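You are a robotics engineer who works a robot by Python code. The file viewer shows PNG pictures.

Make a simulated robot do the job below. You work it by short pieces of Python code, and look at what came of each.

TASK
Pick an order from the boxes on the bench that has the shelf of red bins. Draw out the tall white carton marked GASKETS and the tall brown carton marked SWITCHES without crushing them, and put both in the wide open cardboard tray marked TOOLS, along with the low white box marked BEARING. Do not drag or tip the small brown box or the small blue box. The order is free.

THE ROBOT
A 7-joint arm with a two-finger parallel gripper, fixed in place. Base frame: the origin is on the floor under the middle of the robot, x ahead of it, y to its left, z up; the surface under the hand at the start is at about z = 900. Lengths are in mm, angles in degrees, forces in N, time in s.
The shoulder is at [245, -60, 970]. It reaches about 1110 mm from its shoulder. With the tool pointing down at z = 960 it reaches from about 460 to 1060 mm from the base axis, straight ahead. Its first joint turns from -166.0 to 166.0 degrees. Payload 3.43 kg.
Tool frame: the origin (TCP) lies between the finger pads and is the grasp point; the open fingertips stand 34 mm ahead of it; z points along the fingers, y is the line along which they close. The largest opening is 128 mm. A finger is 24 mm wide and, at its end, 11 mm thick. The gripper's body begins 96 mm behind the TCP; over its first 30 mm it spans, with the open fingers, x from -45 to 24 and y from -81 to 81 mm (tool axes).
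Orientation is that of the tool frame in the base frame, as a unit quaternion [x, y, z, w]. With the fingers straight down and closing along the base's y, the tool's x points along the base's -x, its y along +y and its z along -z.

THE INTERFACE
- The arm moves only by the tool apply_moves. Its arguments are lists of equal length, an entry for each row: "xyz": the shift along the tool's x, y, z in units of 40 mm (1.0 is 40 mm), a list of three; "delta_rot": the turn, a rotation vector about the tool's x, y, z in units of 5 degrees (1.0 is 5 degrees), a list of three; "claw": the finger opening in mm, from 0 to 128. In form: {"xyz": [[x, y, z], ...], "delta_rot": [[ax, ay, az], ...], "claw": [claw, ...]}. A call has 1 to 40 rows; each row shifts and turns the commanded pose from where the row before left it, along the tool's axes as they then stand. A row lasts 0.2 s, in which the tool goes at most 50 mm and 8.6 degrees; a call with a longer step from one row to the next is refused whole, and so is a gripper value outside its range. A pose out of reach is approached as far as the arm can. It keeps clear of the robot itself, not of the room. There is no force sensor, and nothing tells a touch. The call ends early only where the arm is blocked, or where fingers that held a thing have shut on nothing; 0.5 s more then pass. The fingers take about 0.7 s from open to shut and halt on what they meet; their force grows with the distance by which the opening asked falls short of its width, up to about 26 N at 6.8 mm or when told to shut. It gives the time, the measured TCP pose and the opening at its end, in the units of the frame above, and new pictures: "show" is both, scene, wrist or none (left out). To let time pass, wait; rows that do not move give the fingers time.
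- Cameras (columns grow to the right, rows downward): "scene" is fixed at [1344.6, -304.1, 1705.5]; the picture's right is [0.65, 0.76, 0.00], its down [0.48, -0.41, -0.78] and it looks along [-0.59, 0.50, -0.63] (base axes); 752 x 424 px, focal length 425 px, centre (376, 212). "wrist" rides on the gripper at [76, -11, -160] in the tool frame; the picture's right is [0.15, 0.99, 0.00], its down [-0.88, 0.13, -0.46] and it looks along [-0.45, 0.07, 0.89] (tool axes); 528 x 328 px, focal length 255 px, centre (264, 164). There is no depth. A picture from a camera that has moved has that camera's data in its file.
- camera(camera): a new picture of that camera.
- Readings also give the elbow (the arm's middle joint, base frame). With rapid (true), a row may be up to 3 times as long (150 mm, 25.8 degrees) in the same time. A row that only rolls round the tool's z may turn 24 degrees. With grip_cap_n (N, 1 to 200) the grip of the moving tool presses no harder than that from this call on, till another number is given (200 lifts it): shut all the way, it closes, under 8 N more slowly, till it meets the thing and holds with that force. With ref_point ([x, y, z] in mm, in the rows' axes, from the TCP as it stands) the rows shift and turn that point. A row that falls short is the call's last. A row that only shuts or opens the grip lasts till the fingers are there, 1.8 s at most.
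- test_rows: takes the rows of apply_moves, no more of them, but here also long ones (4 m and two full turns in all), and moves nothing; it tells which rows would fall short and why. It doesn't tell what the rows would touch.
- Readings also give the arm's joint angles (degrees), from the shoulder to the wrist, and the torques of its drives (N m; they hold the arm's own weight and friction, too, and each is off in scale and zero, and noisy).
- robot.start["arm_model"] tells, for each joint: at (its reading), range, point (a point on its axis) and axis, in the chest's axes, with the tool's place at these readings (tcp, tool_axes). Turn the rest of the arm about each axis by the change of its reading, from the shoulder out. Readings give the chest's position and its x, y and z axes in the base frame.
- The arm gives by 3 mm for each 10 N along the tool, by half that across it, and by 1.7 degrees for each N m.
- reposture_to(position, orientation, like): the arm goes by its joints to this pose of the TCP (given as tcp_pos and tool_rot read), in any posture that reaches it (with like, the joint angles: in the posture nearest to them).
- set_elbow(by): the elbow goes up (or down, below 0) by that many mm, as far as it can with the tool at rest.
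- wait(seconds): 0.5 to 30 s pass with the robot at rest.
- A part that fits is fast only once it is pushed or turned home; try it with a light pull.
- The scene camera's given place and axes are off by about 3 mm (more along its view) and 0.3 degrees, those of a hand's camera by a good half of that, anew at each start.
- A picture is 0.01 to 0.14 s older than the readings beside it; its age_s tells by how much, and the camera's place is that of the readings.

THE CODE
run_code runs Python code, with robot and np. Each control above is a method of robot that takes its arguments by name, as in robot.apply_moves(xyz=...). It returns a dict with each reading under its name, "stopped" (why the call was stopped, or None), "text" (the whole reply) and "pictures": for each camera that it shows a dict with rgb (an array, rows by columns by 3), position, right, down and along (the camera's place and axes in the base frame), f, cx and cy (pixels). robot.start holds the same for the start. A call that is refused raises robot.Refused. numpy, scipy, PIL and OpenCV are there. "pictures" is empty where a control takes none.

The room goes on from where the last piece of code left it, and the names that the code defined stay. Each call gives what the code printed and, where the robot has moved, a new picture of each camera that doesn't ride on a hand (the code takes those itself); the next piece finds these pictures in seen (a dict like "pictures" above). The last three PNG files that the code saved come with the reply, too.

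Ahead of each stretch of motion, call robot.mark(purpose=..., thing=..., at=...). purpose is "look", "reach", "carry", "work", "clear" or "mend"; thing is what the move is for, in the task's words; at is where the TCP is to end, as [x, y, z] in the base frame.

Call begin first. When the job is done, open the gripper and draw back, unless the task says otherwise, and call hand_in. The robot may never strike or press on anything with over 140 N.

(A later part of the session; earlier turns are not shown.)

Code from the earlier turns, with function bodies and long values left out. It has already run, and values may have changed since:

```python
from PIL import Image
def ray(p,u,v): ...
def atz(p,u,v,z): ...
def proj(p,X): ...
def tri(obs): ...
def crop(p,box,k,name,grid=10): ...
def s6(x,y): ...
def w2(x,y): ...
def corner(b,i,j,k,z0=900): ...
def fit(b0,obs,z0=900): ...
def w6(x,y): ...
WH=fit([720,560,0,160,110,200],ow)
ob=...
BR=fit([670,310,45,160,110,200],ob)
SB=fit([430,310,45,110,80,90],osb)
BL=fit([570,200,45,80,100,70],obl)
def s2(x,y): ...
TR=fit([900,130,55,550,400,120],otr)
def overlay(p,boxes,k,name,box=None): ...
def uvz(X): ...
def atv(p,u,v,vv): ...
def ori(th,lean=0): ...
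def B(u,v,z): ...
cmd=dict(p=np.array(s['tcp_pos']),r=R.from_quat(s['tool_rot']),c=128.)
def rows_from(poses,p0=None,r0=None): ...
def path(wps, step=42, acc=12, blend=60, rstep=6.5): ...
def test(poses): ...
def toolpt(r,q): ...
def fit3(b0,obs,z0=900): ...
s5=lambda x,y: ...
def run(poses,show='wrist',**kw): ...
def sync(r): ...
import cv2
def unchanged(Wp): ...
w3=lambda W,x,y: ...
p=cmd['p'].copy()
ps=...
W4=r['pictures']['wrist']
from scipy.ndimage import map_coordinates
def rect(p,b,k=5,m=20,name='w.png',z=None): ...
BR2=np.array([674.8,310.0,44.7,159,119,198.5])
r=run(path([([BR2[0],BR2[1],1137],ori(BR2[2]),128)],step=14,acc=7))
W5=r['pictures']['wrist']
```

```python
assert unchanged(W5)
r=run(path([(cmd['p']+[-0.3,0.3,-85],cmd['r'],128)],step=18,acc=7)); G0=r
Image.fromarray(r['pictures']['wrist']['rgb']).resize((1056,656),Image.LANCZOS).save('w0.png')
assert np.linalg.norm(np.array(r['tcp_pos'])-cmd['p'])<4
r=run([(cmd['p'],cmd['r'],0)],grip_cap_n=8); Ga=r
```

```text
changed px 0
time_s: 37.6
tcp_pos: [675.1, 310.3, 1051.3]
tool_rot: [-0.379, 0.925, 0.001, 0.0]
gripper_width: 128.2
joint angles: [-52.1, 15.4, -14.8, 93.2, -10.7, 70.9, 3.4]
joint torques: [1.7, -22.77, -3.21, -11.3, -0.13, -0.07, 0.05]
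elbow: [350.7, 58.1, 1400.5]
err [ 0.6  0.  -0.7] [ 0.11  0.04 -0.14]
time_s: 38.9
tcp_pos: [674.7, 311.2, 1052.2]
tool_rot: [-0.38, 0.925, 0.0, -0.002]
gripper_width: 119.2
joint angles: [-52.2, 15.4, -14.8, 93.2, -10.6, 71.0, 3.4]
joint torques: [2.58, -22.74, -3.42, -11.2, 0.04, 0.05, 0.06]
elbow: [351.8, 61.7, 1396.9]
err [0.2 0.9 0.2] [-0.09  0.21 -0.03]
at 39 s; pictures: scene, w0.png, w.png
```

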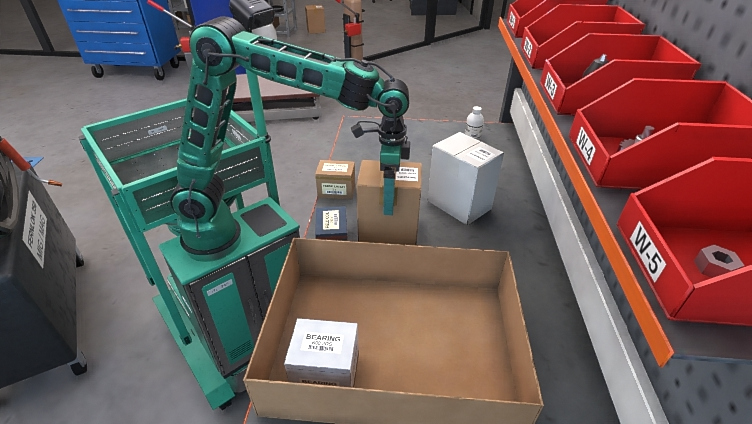

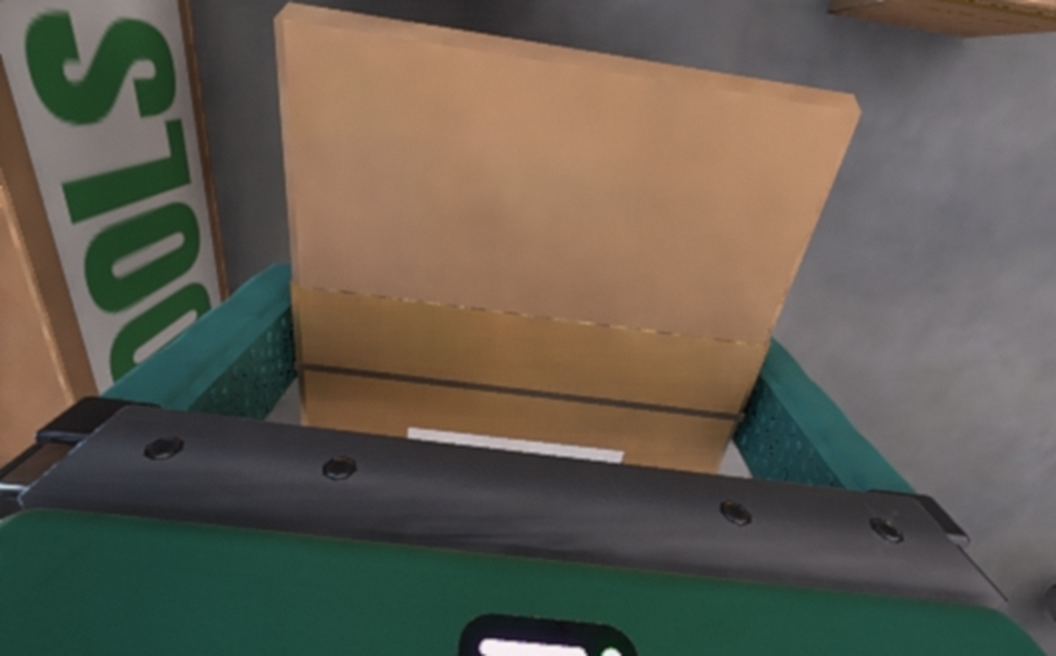

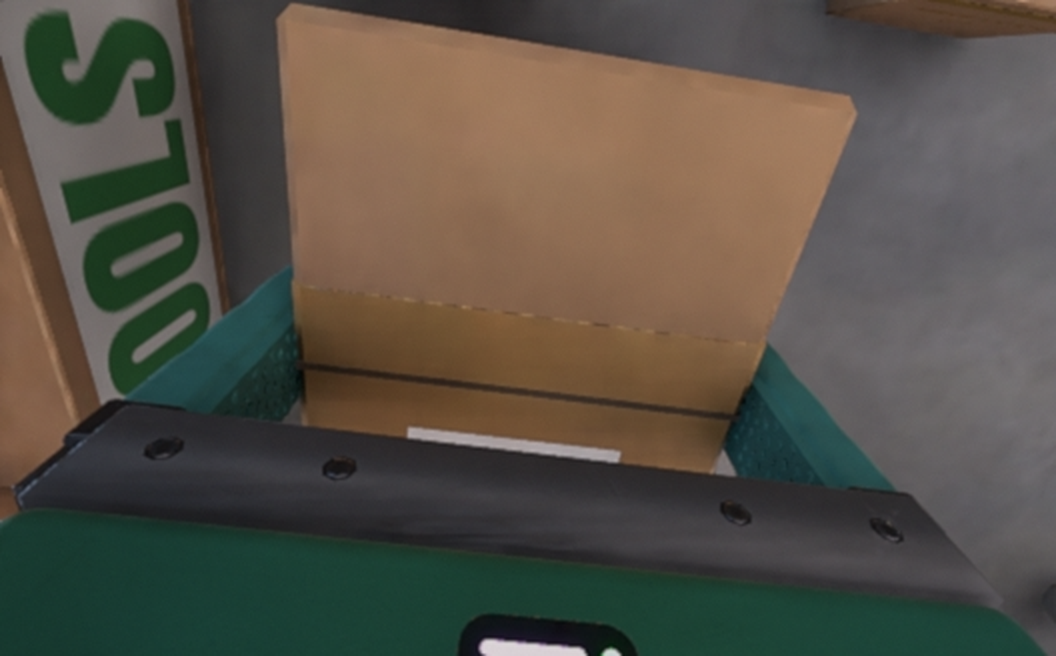

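```python
robot.mark(purpose='carry',thing='tall brown carton marked SWITCHES',at=B(600,-560,1056).round().tolist())
r=run(path([(cmd['p']+[0,0,25],cmd['r'],0)],step=12,acc=5)); Gb=r
def shift(a,b):
    A=cv2.cvtColor(a['pictures']['wrist']['rgb'],cv2.COLOR_RGB2GRAY); Bq=cv2.cvtColor(b['pictures']['wrist']['rgb'],cv2.COLOR_RGB2GRAY)
    Image.fromarray(np.dstack([A,Bq,Bq])).resize((1056,656),Image.LANCZOS).save('d.png')
shift(Ga,Gb)
```

```text
time_s: 40.3
tcp_pos: [676.1, 311.8, 1076.5]
tool_rot: [-0.38, 0.925, 0.0, -0.002]
gripper_width: 119.0
joint angles: [-51.0, 14.8, -13.7, 90.3, -11.8, 74.5, 4.6]
joint torques: [0.91, -25.28, -3.26, -12.5, 0.02, -0.14, 0.01]
elbow: [349.2, 55.4, 1400.9]
err [ 1.6  1.5 -0.5] [-0.09  0.21 -0.03]
at 40 s; pictures: scene, w.png, d.png
```

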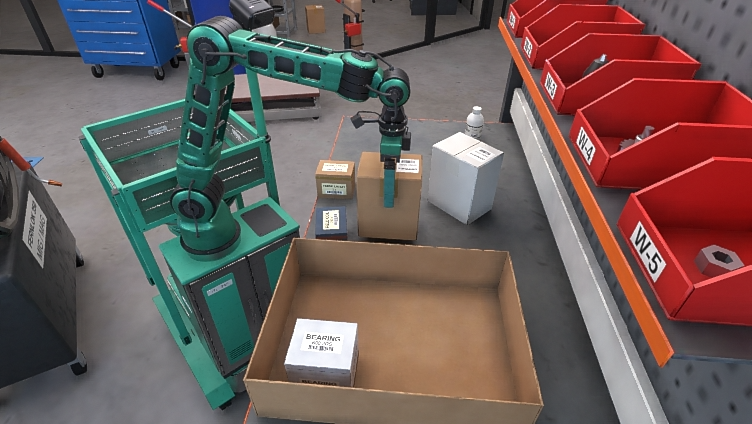

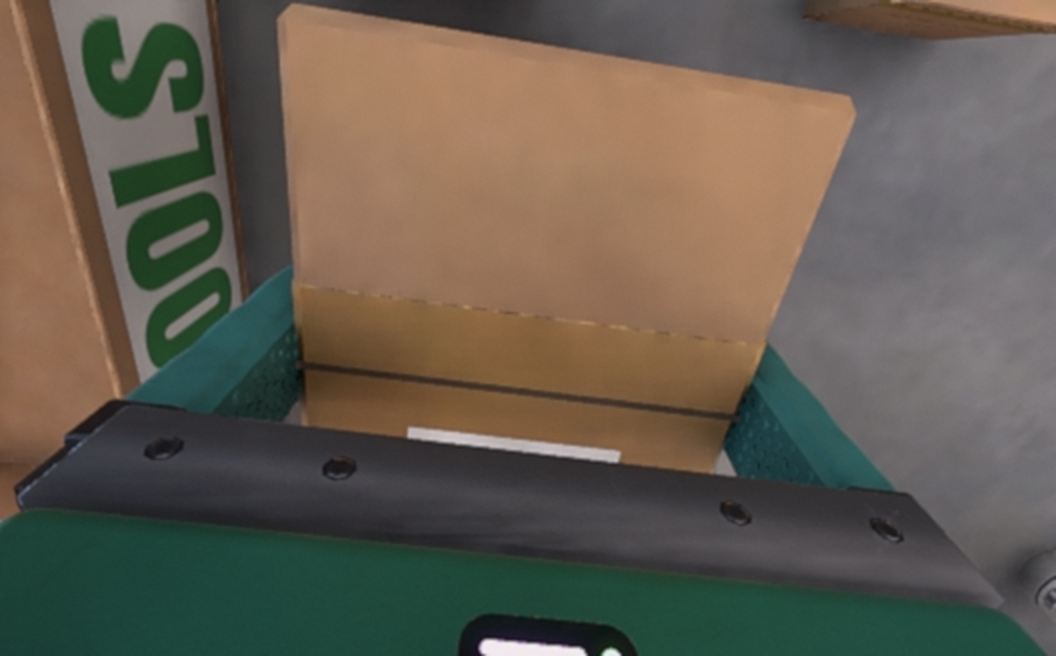

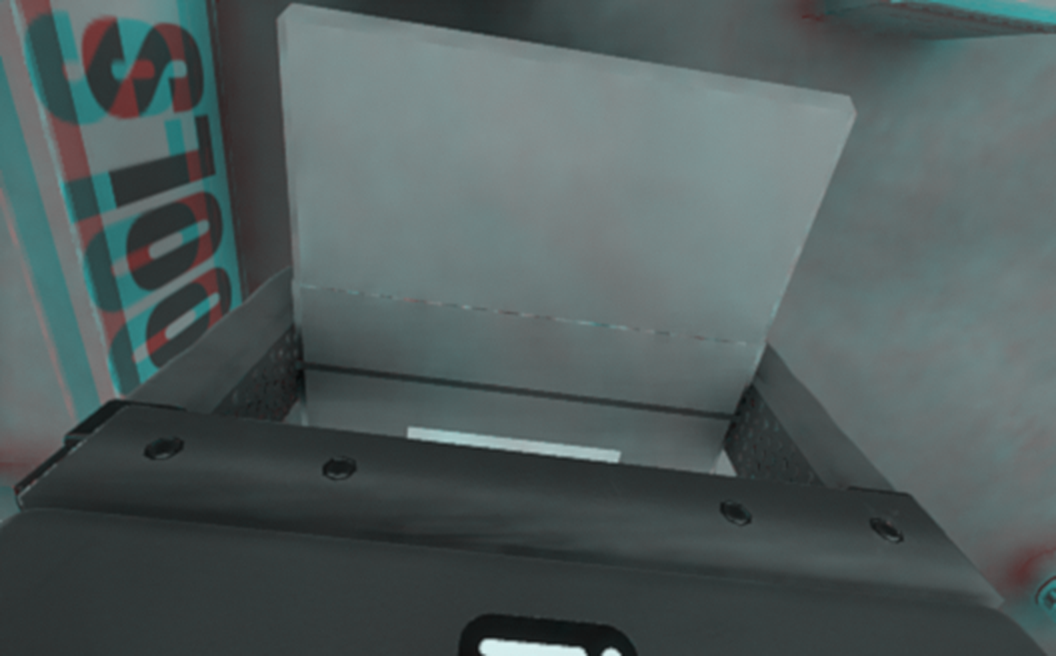

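```python
p=cmd['p']
ps=path([([p[0],p[1],1222],cmd['r'],0),(B(600,-560,1222),ori(44.6),0),(B(600,-560,1068),ori(44.6),0)],step=32,acc=7,blend=55)
print(len(ps)); test(ps)
r=run(ps); shift(Ga,r)
```

```text
24
every row is in reach
time_s: 45.3
tcp_pos: [820.9, 28.0, 1068.9]
tool_rot: [-0.379, 0.925, 0.001, 0.0]
gripper_width: 119.0
joint angles: [-24.5, 17.6, -25.5, 88.3, -27.4, 73.3, -18.1]
joint torques: [1.5, -26.19, -4.81, -12.56, 0.02, 0.01, 0.0]
elbow: [409.6, -4.2, 1391.6]
err [ 0.7 -0.3  0.9] [ 0.11  0.04 -0.04]
at 45 s; pictures: scene, w.png, d.png
```

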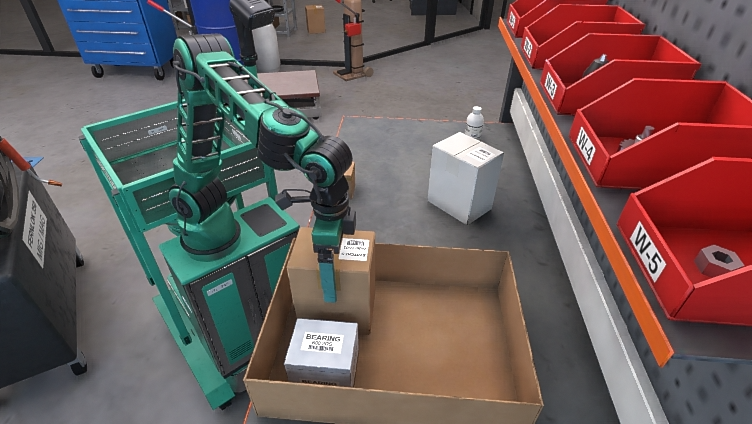

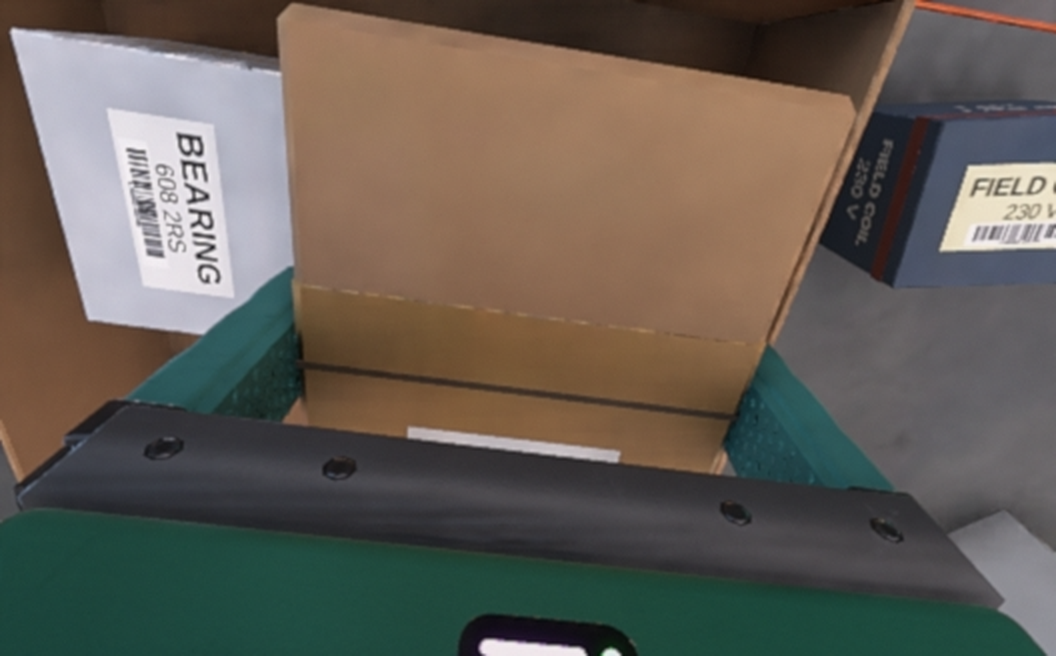

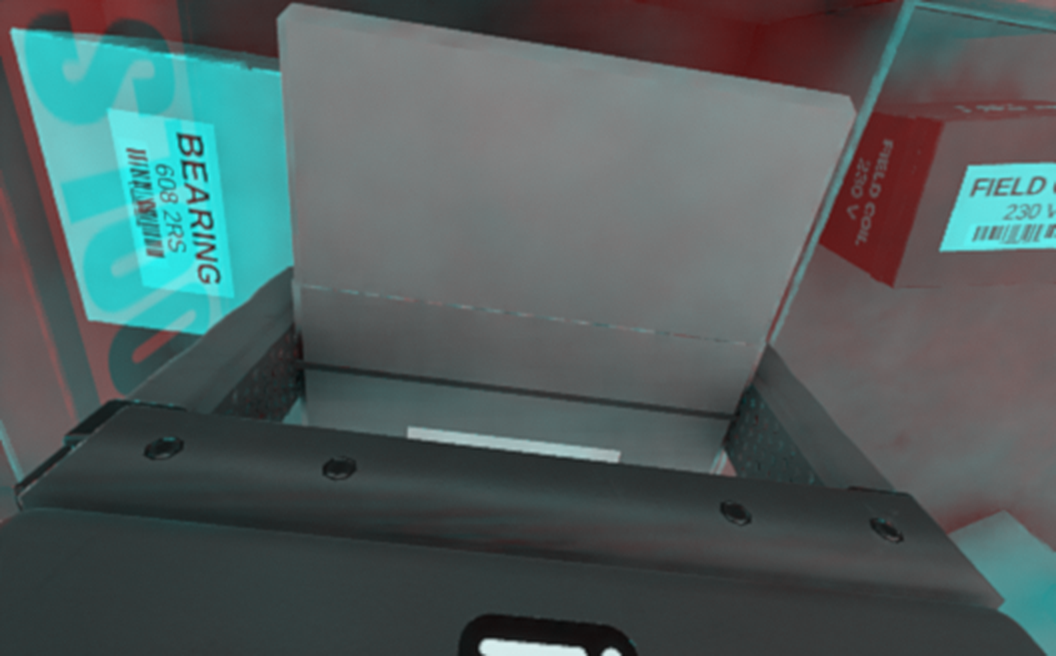

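```python
r=run(path([(cmd['p']+[0,0,-14],cmd['r'],0)],step=7,acc=5)); shift(Ga,r)
```

```text
time_s: 46.5
tcp_pos: [820.7, 28.0, 1056.2]
tool_rot: [-0.379, 0.925, -0.001, -0.001]
gripper_width: 119.0
joint angles: [-25.9, 18.0, -27.0, 89.8, -26.0, 71.5, -19.5]
joint torques: [1.95, -23.6, -4.22, -11.36, -0.01, -0.04, 0.01]
elbow: [411.2, -0.1, 1391.5]
err [ 0.5 -0.3  2.2] [-0.15  0.06 -0.04]
at 47 s; pictures: scene, w.png, d.png
```

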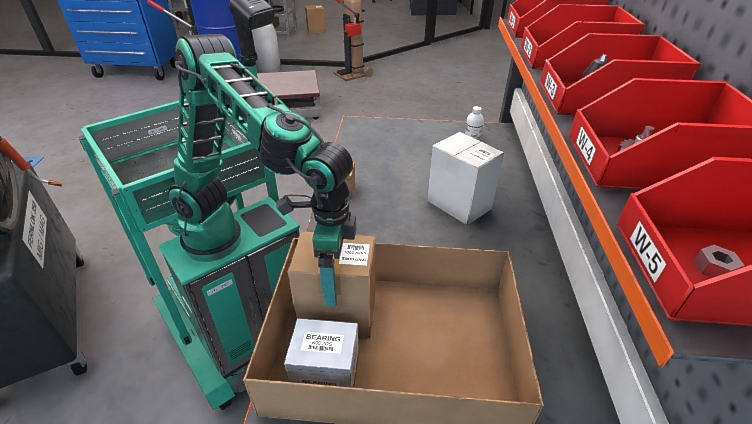

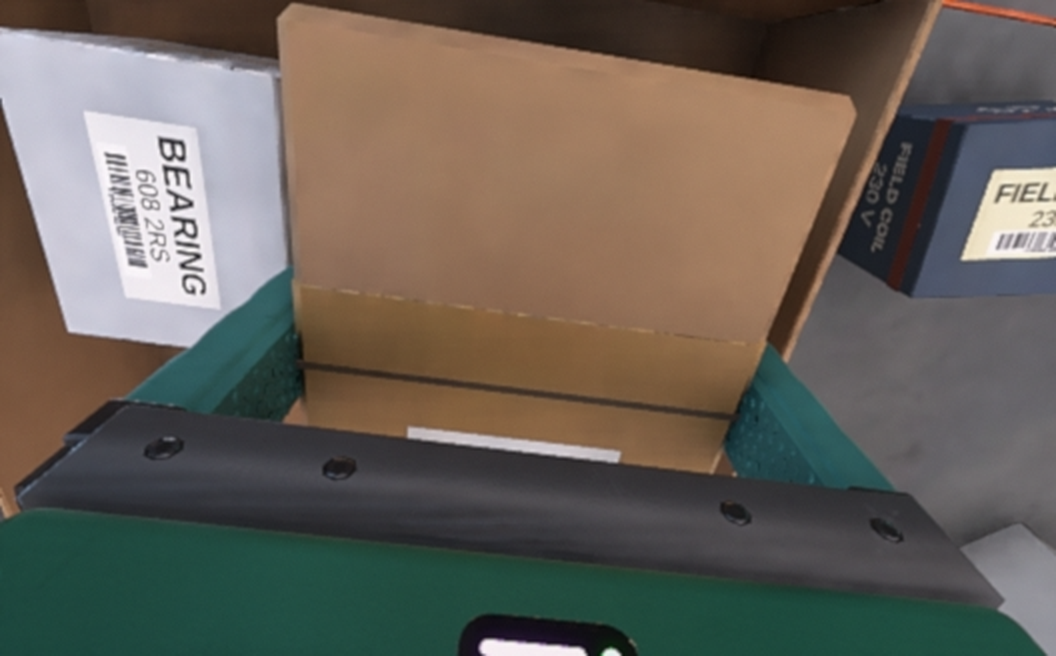

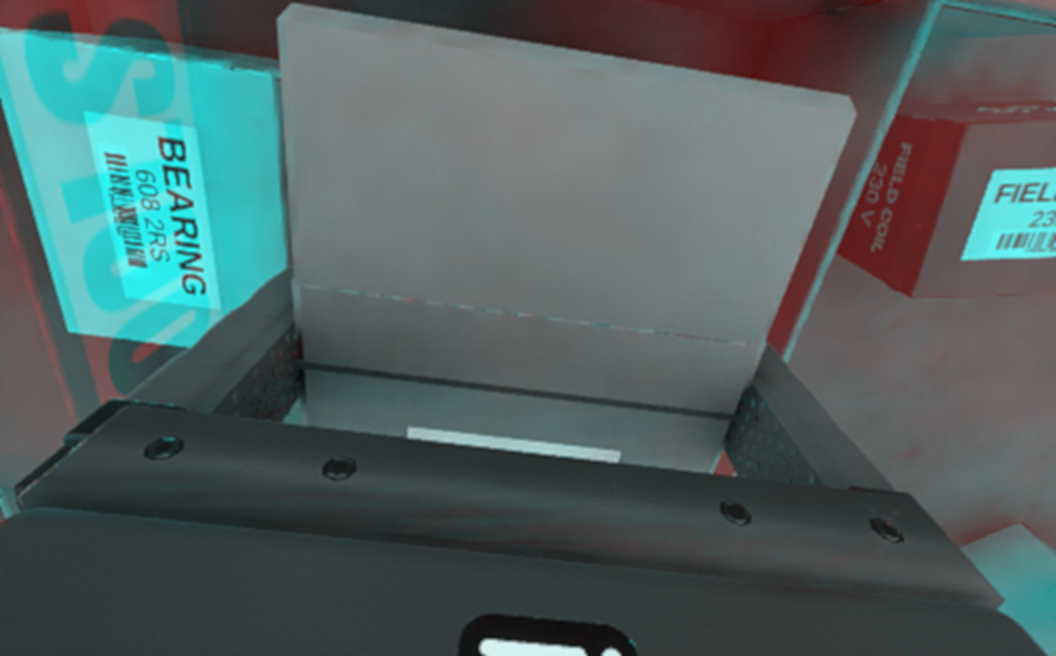

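```python
p=cmd['p'].copy()
robot.mark(purpose='clear',thing='tall brown carton marked SWITCHES',at=[p[0],p[1],1150])
r=run([(p,cmd['r'],128)],show='none')
ow_=ori(WH[2],15); g=np.array([WH[0],WH[1],1052]); pre=g-ow_.apply([0,0,118])
ps=path([([p[0],p[1],1190],cmd['r'],128),(pre+[-25,-35,25],ow_,128),(pre,ow_,128)],step=38,acc=8,blend=42)
test(ps)
robot.mark(purpose='reach',thing='tall white carton marked GASKETS',at=g.tolist())
r=run(ps)
W6=r['pictures']['wrist']; overlay(W6,[WH],3,'w.png'); rect(W6,WH,name='w2.png',z=1098.5)
```

```text
time_s: 47.4
tcp_pos: [820.9, 27.9, 1054.4]
tool_rot: [-0.379, 0.925, 0.001, -0.001]
gripper_width: 128.0
joint angles: [-25.8, 18.1, -26.9, 90.0, -26.1, 71.4, -19.6]
joint torques: [1.85, -23.21, -3.71, -10.88, -0.14, -0.03, 0.04]
elbow: [411.2, -0.1, 1391.5]
err [ 0.7 -0.4  0.4] [ 0.06  0.15 -0.04]
every row is in reach
time_s: 53.2
tcp_pos: [693.6, 557.5, 1165.8]
tool_rot: [-0.011, 0.992, 0.001, 0.13]
gripper_width: 128.0
joint angles: [-67.0, 42.8, -19.7, 34.7, 11.3, 94.5, 41.1]
joint torques: [0.73, -35.36, -4.53, -9.83, 0.22, -0.37, 0.0]
elbow: [389.9, 245.7, 1277.3]
err [ 0.5 -0.2 -0.2] [-0.05  0.07 -0.13]
-60 -60.3 58.7 mid -0.8 w 119.0
-30 -60.5 58.7 mid -0.9 w 119.2
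-8 -60.7 59.3 mid -0.7 w 120.0
8 -60.9 59.3 mid -0.8 w 120.2
30 -60.5 58.7 mid -0.9 w 119.2
60 -60.5 58.7 mid -0.9 w 119.2
ends -82.6 76.6
at 53 s; pictures: scene, w.png, w2.png
```

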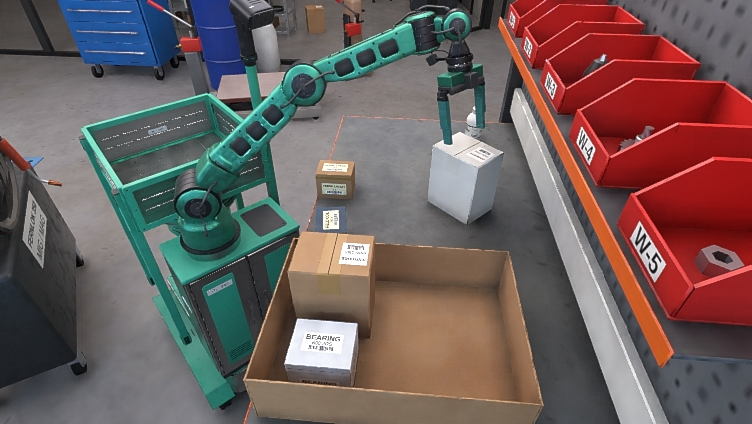

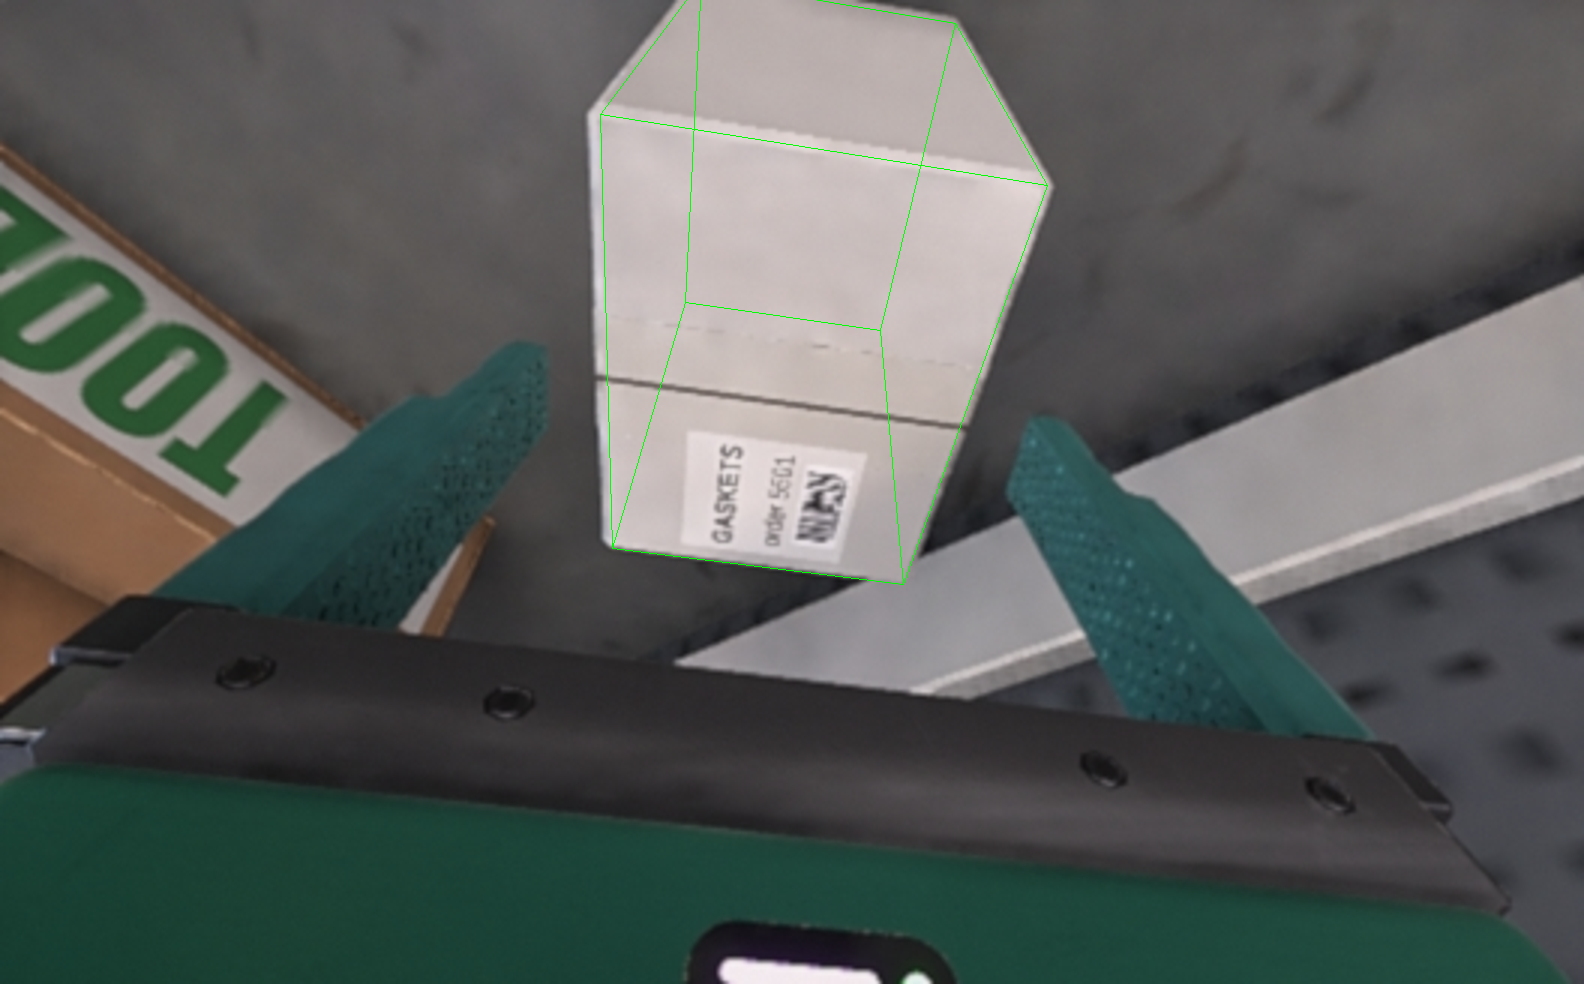

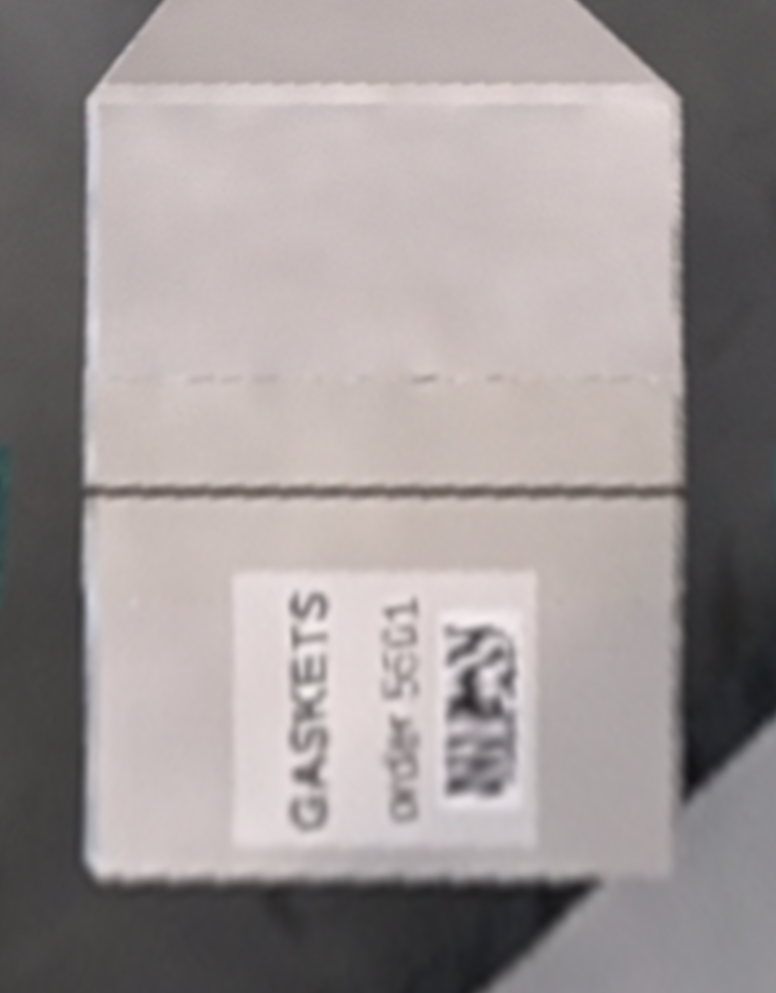

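```python
WH2=np.array([722.4,557.8,1.4,159,119,198.5]); g=np.array([WH2[0],WH2[1],1052])
assert unchanged(W6)
r=run(path([(g-ow_.apply([0,0,90]),ow_,128)],step=14,acc=7))
W7=r['pictures']['wrist']; rect(W7,WH2,name='w2.png')
im=np.array(Image.open('w2.png').convert('L')).astype(float); row=im[300:420].mean(0); ix=np.where(row>140)[0]
mid=(ix[0]+ix[-1])/2/5-79.5; wd=(ix[-1]-ix[0])/5
tip=ori(WH2[2]).inv().apply(toolpt(r,[0,0,34])-corner(WH2,0,0,1)); print(mid,wd,tip)
assert abs(mid-tip[1])<1.6 and 115<wd<122
r=run(path([(g+[0,mid-tip[1],0],ow_,128)],step=18,acc=7)); G0=r
assert np.linalg.norm(np.array(r['tcp_pos'])-cmd['p'])<4
Image.fromarray(r['pictures']['wrist']['rgb']).resize((1056,656),Image.LANCZOS).save('w0.png')
r=run([(cmd['p'],cmd['r'],0)],grip_cap_n=8); Ga=r
```

```text
changed px 0
time_s: 54.3
tcp_pos: [701.0, 557.2, 1138.1]
tool_rot: [-0.011, 0.992, 0.002, 0.129]
gripper_width: 128.0
joint angles: [-67.3, 41.5, -18.7, 41.2, 12.4, 89.2, 40.4]
joint torques: [0.79, -34.22, -4.34, -9.88, 0.27, -0.31, 0.01]
elbow: [384.2, 241.5, 1282.4]
err [ 1.9 -0.  -0.8] [ 0.06  0.18 -0.12]
-60 -59.7 58.7 mid -0.5 w 118.4
-30 -59.7 58.9 mid -0.4 w 118.6
-8 -60.1 57.7 mid -1.2 w 117.8
8 -60.1 59.5 mid -0.3 w 119.6
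30 -59.7 59.1 mid -0.3 w 118.8
60 -59.7 57.5 mid -1.1 w 117.2
ends -80.7 78.1
-0.7000000000000028 117.2 [12.71210444 -0.05822089 -6.73092134]
time_s: 56.4
tcp_pos: [722.9, 555.7, 1050.7]
tool_rot: [-0.011, 0.992, 0.002, 0.129]
gripper_width: 128.0
joint angles: [-65.4, 41.4, -14.2, 53.6, 14.3, 76.2, 40.0]
joint torques: [0.86, -35.7, -4.43, -10.67, 0.21, -0.35, 0.01]
elbow: [389.9, 236.7, 1284.8]
err [ 0.5 -1.5 -1.3] [ 0.06  0.18 -0.12]
time_s: 57.7
tcp_pos: [723.2, 555.5, 1051.2]
tool_rot: [-0.011, 0.991, 0.002, 0.131]
gripper_width: 118.8
joint angles: [-65.4, 41.4, -14.3, 53.5, 14.3, 76.3, 40.0]
joint torques: [0.44, -33.87, -4.22, -9.54, 0.23, -0.16, -0.02]
elbow: [391.4, 235.2, 1285.6]
err [ 0.8 -1.7 -0.8] [ 0.06 -0.06 -0.12]
at 58 s; pictures: scene, w2.png, w0.png, w.png
```

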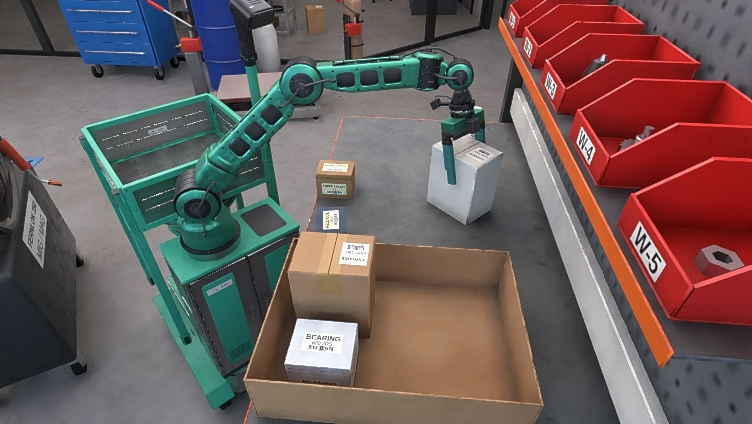

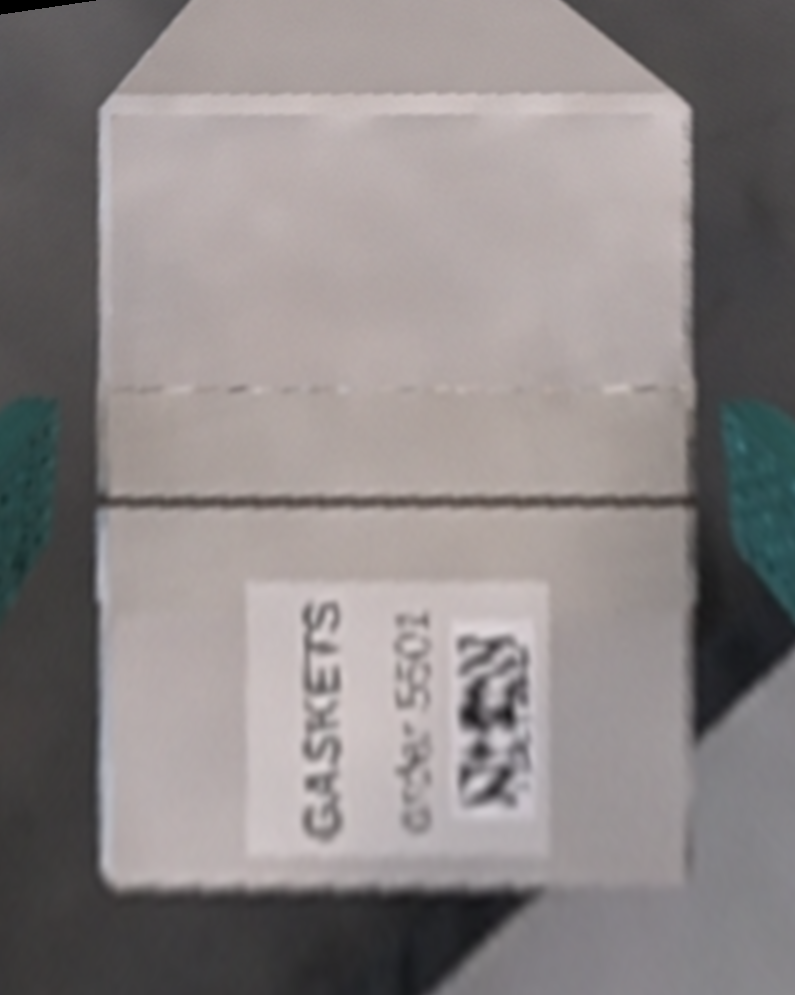

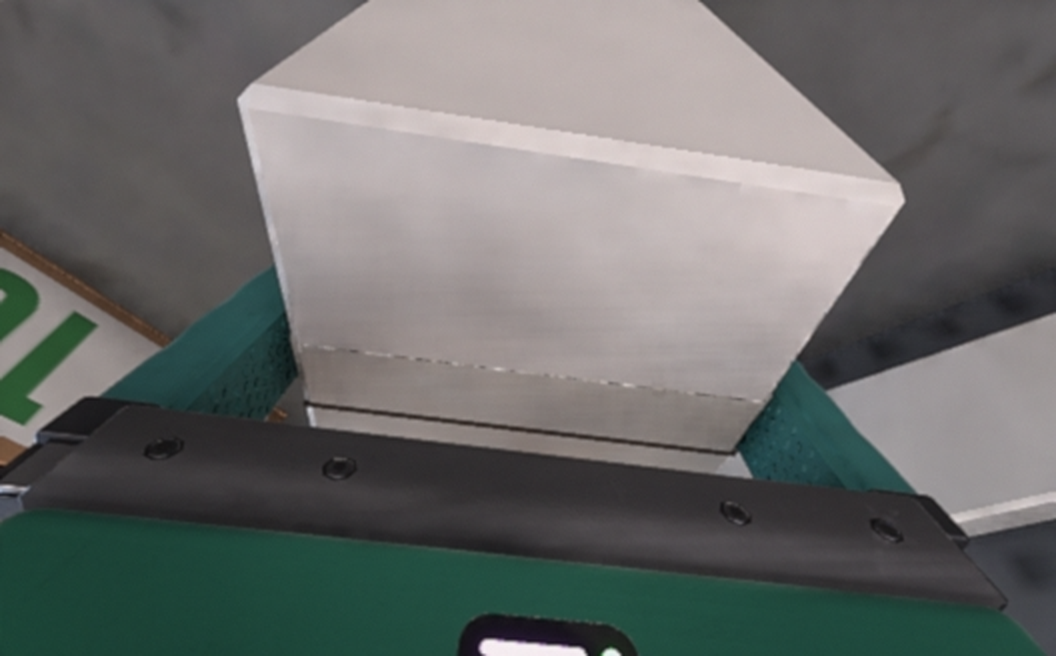

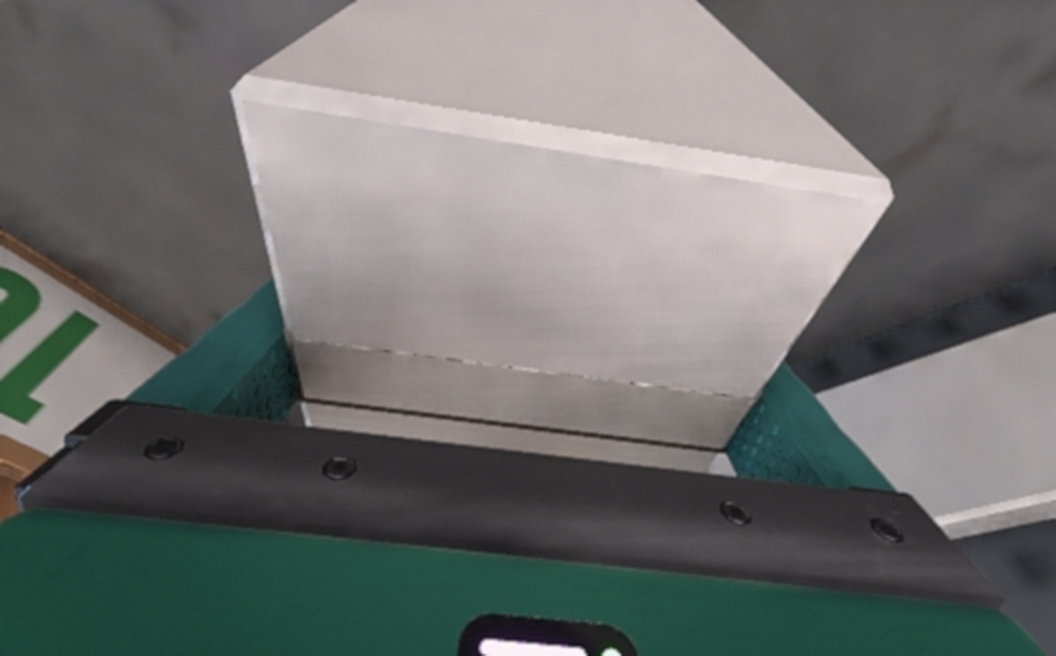

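```python
robot.mark(purpose='carry',thing='tall white carton marked GASKETS',at=B(805,-565,1055).round().tolist())
r=run(path([(cmd['p']+[0,0,25],cmd['r'],0)],step=12,acc=5)); shift(Ga,r)
p=cmd['p']
ps=path([(B(835,-160,1222),ori(10,15),0),(B(805,-440,1222),ori(44.6,15),0),(B(805,-565,1218),ori(44.6,15),0),(B(805,-565,1068),ori(44.6,15),0)],step=32,acc=7,blend=55)
print(len(ps)); test(ps)
```

```text
time_s: 59.1
tcp_pos: [724.7, 557.5, 1074.7]
tool_rot: [-0.011, 0.991, 0.002, 0.131]
gripper_width: 118.7
joint angles: [-65.5, 41.9, -15.6, 49.1, 13.8, 80.3, 39.6]
joint torques: [1.2, -39.39, -5.12, -12.65, 0.31, -0.57, 0.04]
elbow: [392.8, 240.6, 1280.4]
err [ 2.3  0.3 -2.3] [ 0.06 -0.06 -0.12]
27
every row is in reach
at 59 s; pictures: scene, w.png, d.png
```

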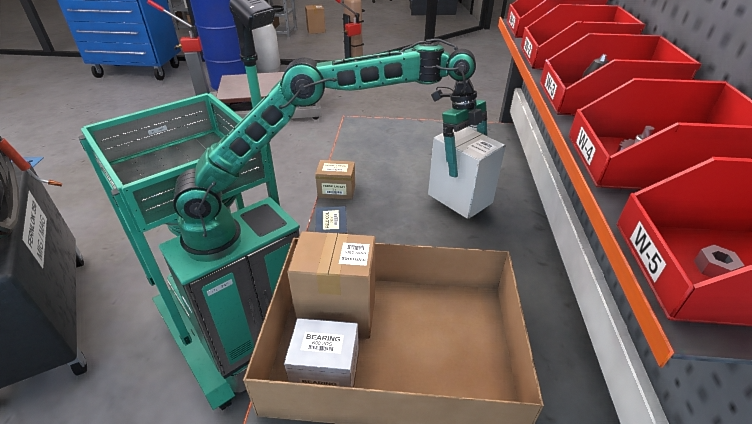

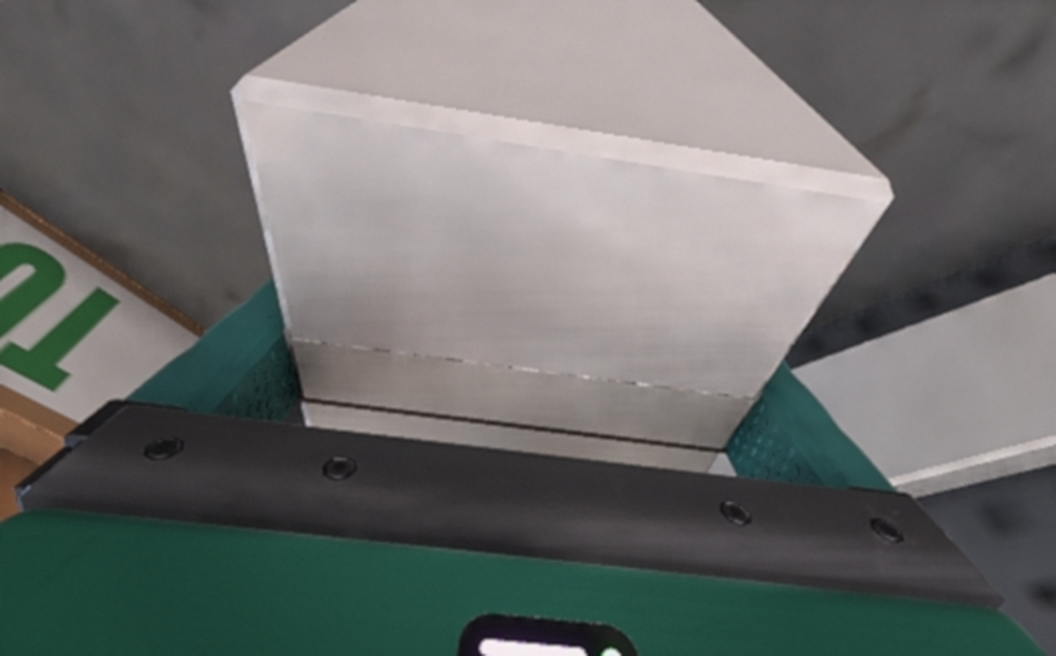

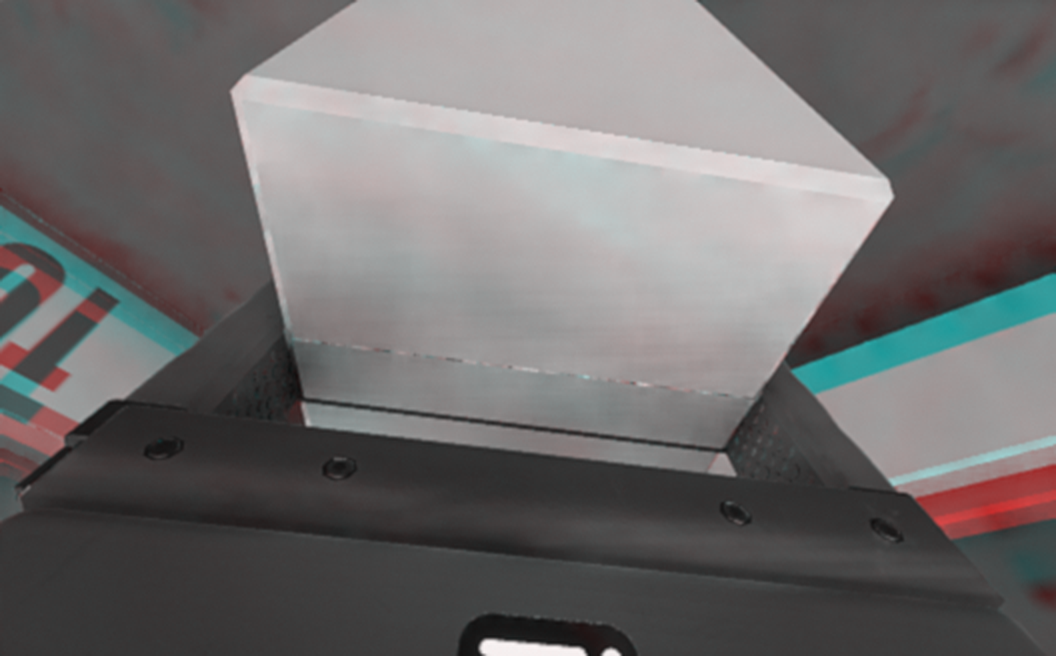

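```python
ps=path([(B(830,-165,1218),ori(10,15),0),(B(797,-400,1218),ori(44.6,15),0),(B(797,-558,1211),ori(44.6,15),0),(B(797,-558,1068),ori(44.6,15),0)],step=32,acc=7,blend=50)
test(ps)
r=run(ps); shift(Ga,r)
```

```text
every row is in reach
time_s: 65.2
tcp_pos: [960.0, 167.0, 1067.4]
tool_rot: [-0.375, 0.918, 0.049, 0.12]
gripper_width: 118.7
joint angles: [-13.9, 31.8, -1.6, 66.0, -22.1, 67.3, -10.3]
joint torques: [1.23, -34.86, -2.14, -13.52, -0.15, -0.64, 0.04]
elbow: [510.6, 6.9, 1337.2]
err [ 1.9 -2.  -0.6] [-0.08  0.07 -0.16]
at 65 s; pictures: scene, w.png, d.png
```

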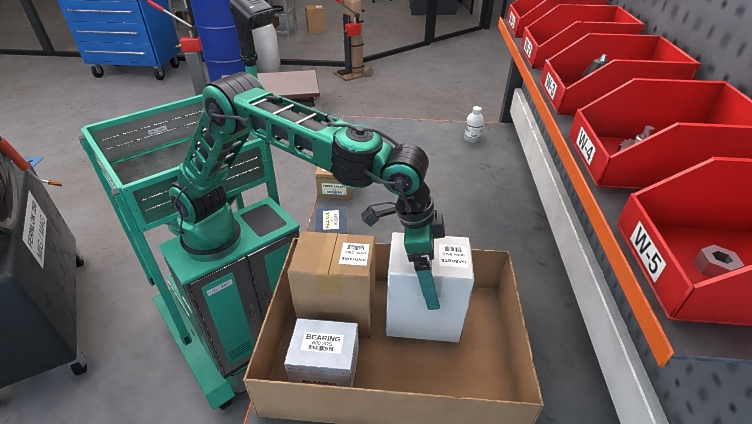

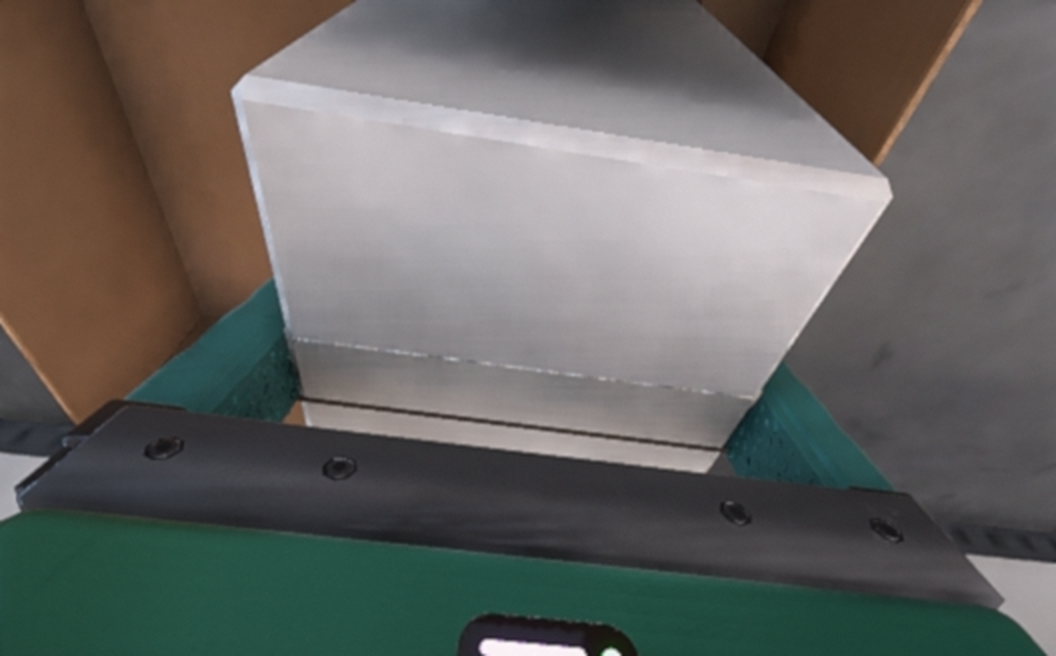

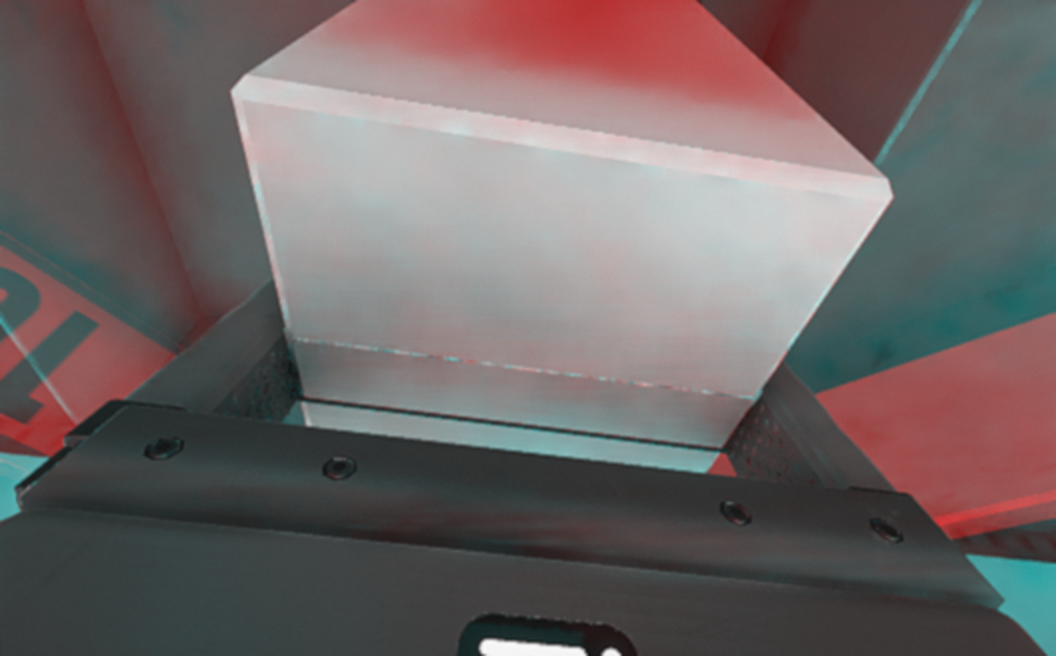

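```python
r=run(path([(cmd['p']+[0,0,-14],cmd['r'],0)],step=7,acc=5))
```

```text
time_s: 66.2
tcp_pos: [959.7, 168.7, 1055.4]
tool_rot: [-0.375, 0.918, 0.049, 0.12]
gripper_width: 118.7
joint angles: [-14.5, 31.8, -2.5, 67.7, -21.8, 65.5, -10.8]
joint torques: [0.9, -35.21, -2.19, -12.94, -0.1, -0.73, 0.03]
elbow: [510.3, 5.7, 1336.8]
err [ 1.6 -0.3  1.4] [-0.08  0.07 -0.16]
at 66 s; pictures: scene, w.png
```

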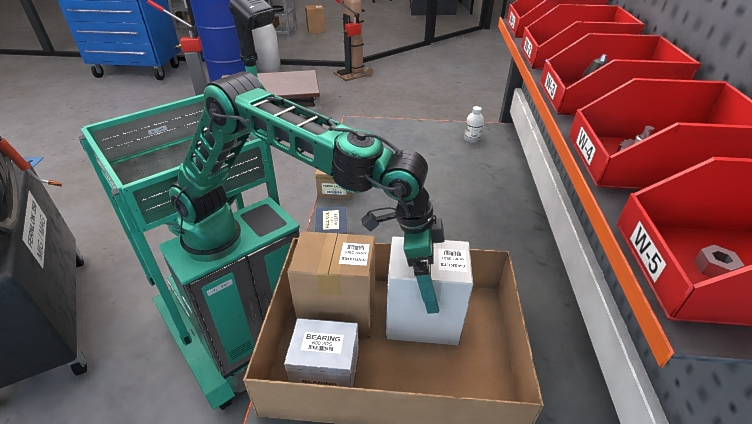

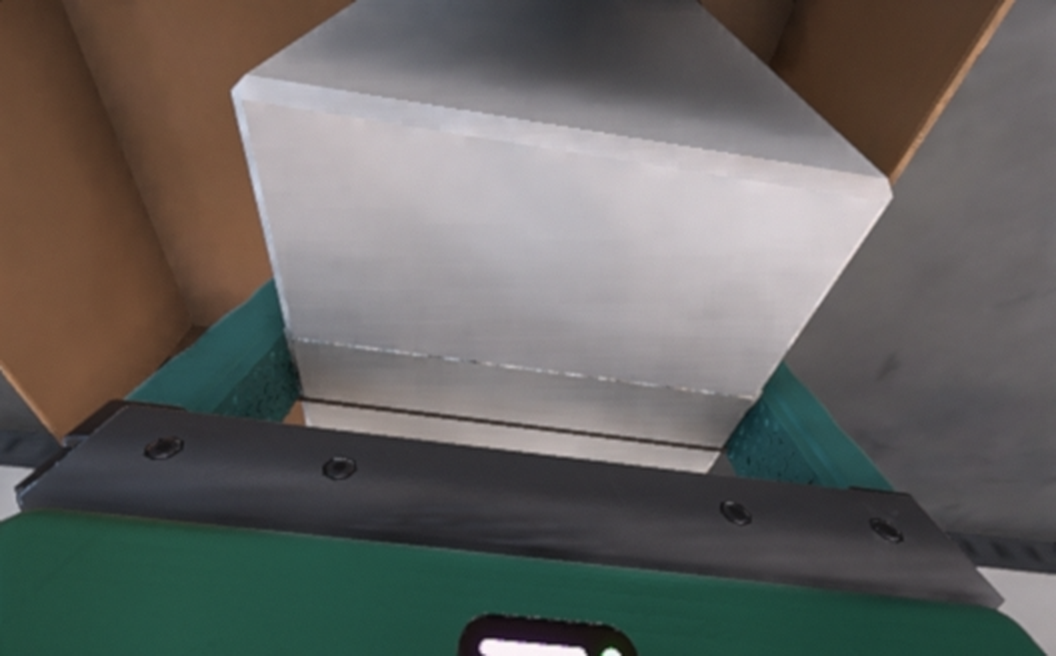

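```python
t0=r['joint torques'][1]
r=run([(cmd['p']+[0,0,-2.5],cmd['r'],0)],show='none')
assert r['joint torques'][1]>t0+1.2
p=cmd['p'].copy(); up=p-cmd['r'].apply([0,0,135]); end=B(690,-500,1260)
robot.mark(purpose='clear',thing='tall white carton marked GASKETS',at=end.round().tolist())
r=run([(p,cmd['r'],128)],show='none')
r=run(path([(up,cmd['r'],128),(end,ori(44.6,8),128)],step=34,acc=8,blend=40))
Sf=robot.camera(camera='scene')['pictures']['scene']
overlay(Sf,[SB,BL,TR],4,'s.png',(220,80,600,424))
```

```text
time_s: 66.8
tcp_pos: [959.3, 168.5, 1055.2]
tool_rot: [-0.374, 0.918, 0.05, 0.121]
gripper_width: 118.7
joint angles: [-14.5, 31.7, -2.5, 68.0, -21.8, 65.2, -10.9]
joint torques: [-0.37, -31.59, -1.46, -10.32, -0.54, -0.36, -0.05]
elbow: [511.8, 8.3, 1337.2]
err [ 1.2 -0.5  3.7] [ 0.09  0.02 -0.26]
time_s: 67.6
tcp_pos: [958.7, 168.2, 1051.5]
tool_rot: [-0.374, 0.918, 0.049, 0.12]
gripper_width: 128.2
joint angles: [-14.6, 31.7, -2.6, 68.3, -21.7, 64.9, -10.9]
joint torques: [1.52, -32.14, -2.51, -10.93, -0.14, -0.44, 0.01]
elbow: [511.8, 8.3, 1337.2]
err [ 0.6 -0.8  0. ] [-0.06  0.08 -0.27]
time_s: 70.5
tcp_pos: [841.3, 134.3, 1258.9]
tool_rot: [-0.376, 0.924, 0.026, 0.065]
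gripper_width: 128.2
joint angles: [-4.2, 21.6, 16.2, 55.0, -23.7, 96.7, -2.1]
joint torques: [1.47, -25.59, -0.56, -10.75, 0.01, -0.16, 0.01]
elbow: [447.1, -35.0, 1377.7]
err [-0.2 -0.1 -1.1] [-0.01 -0.05 -0.32]
at 70 s; pictures: scene, w.png, s.png
```

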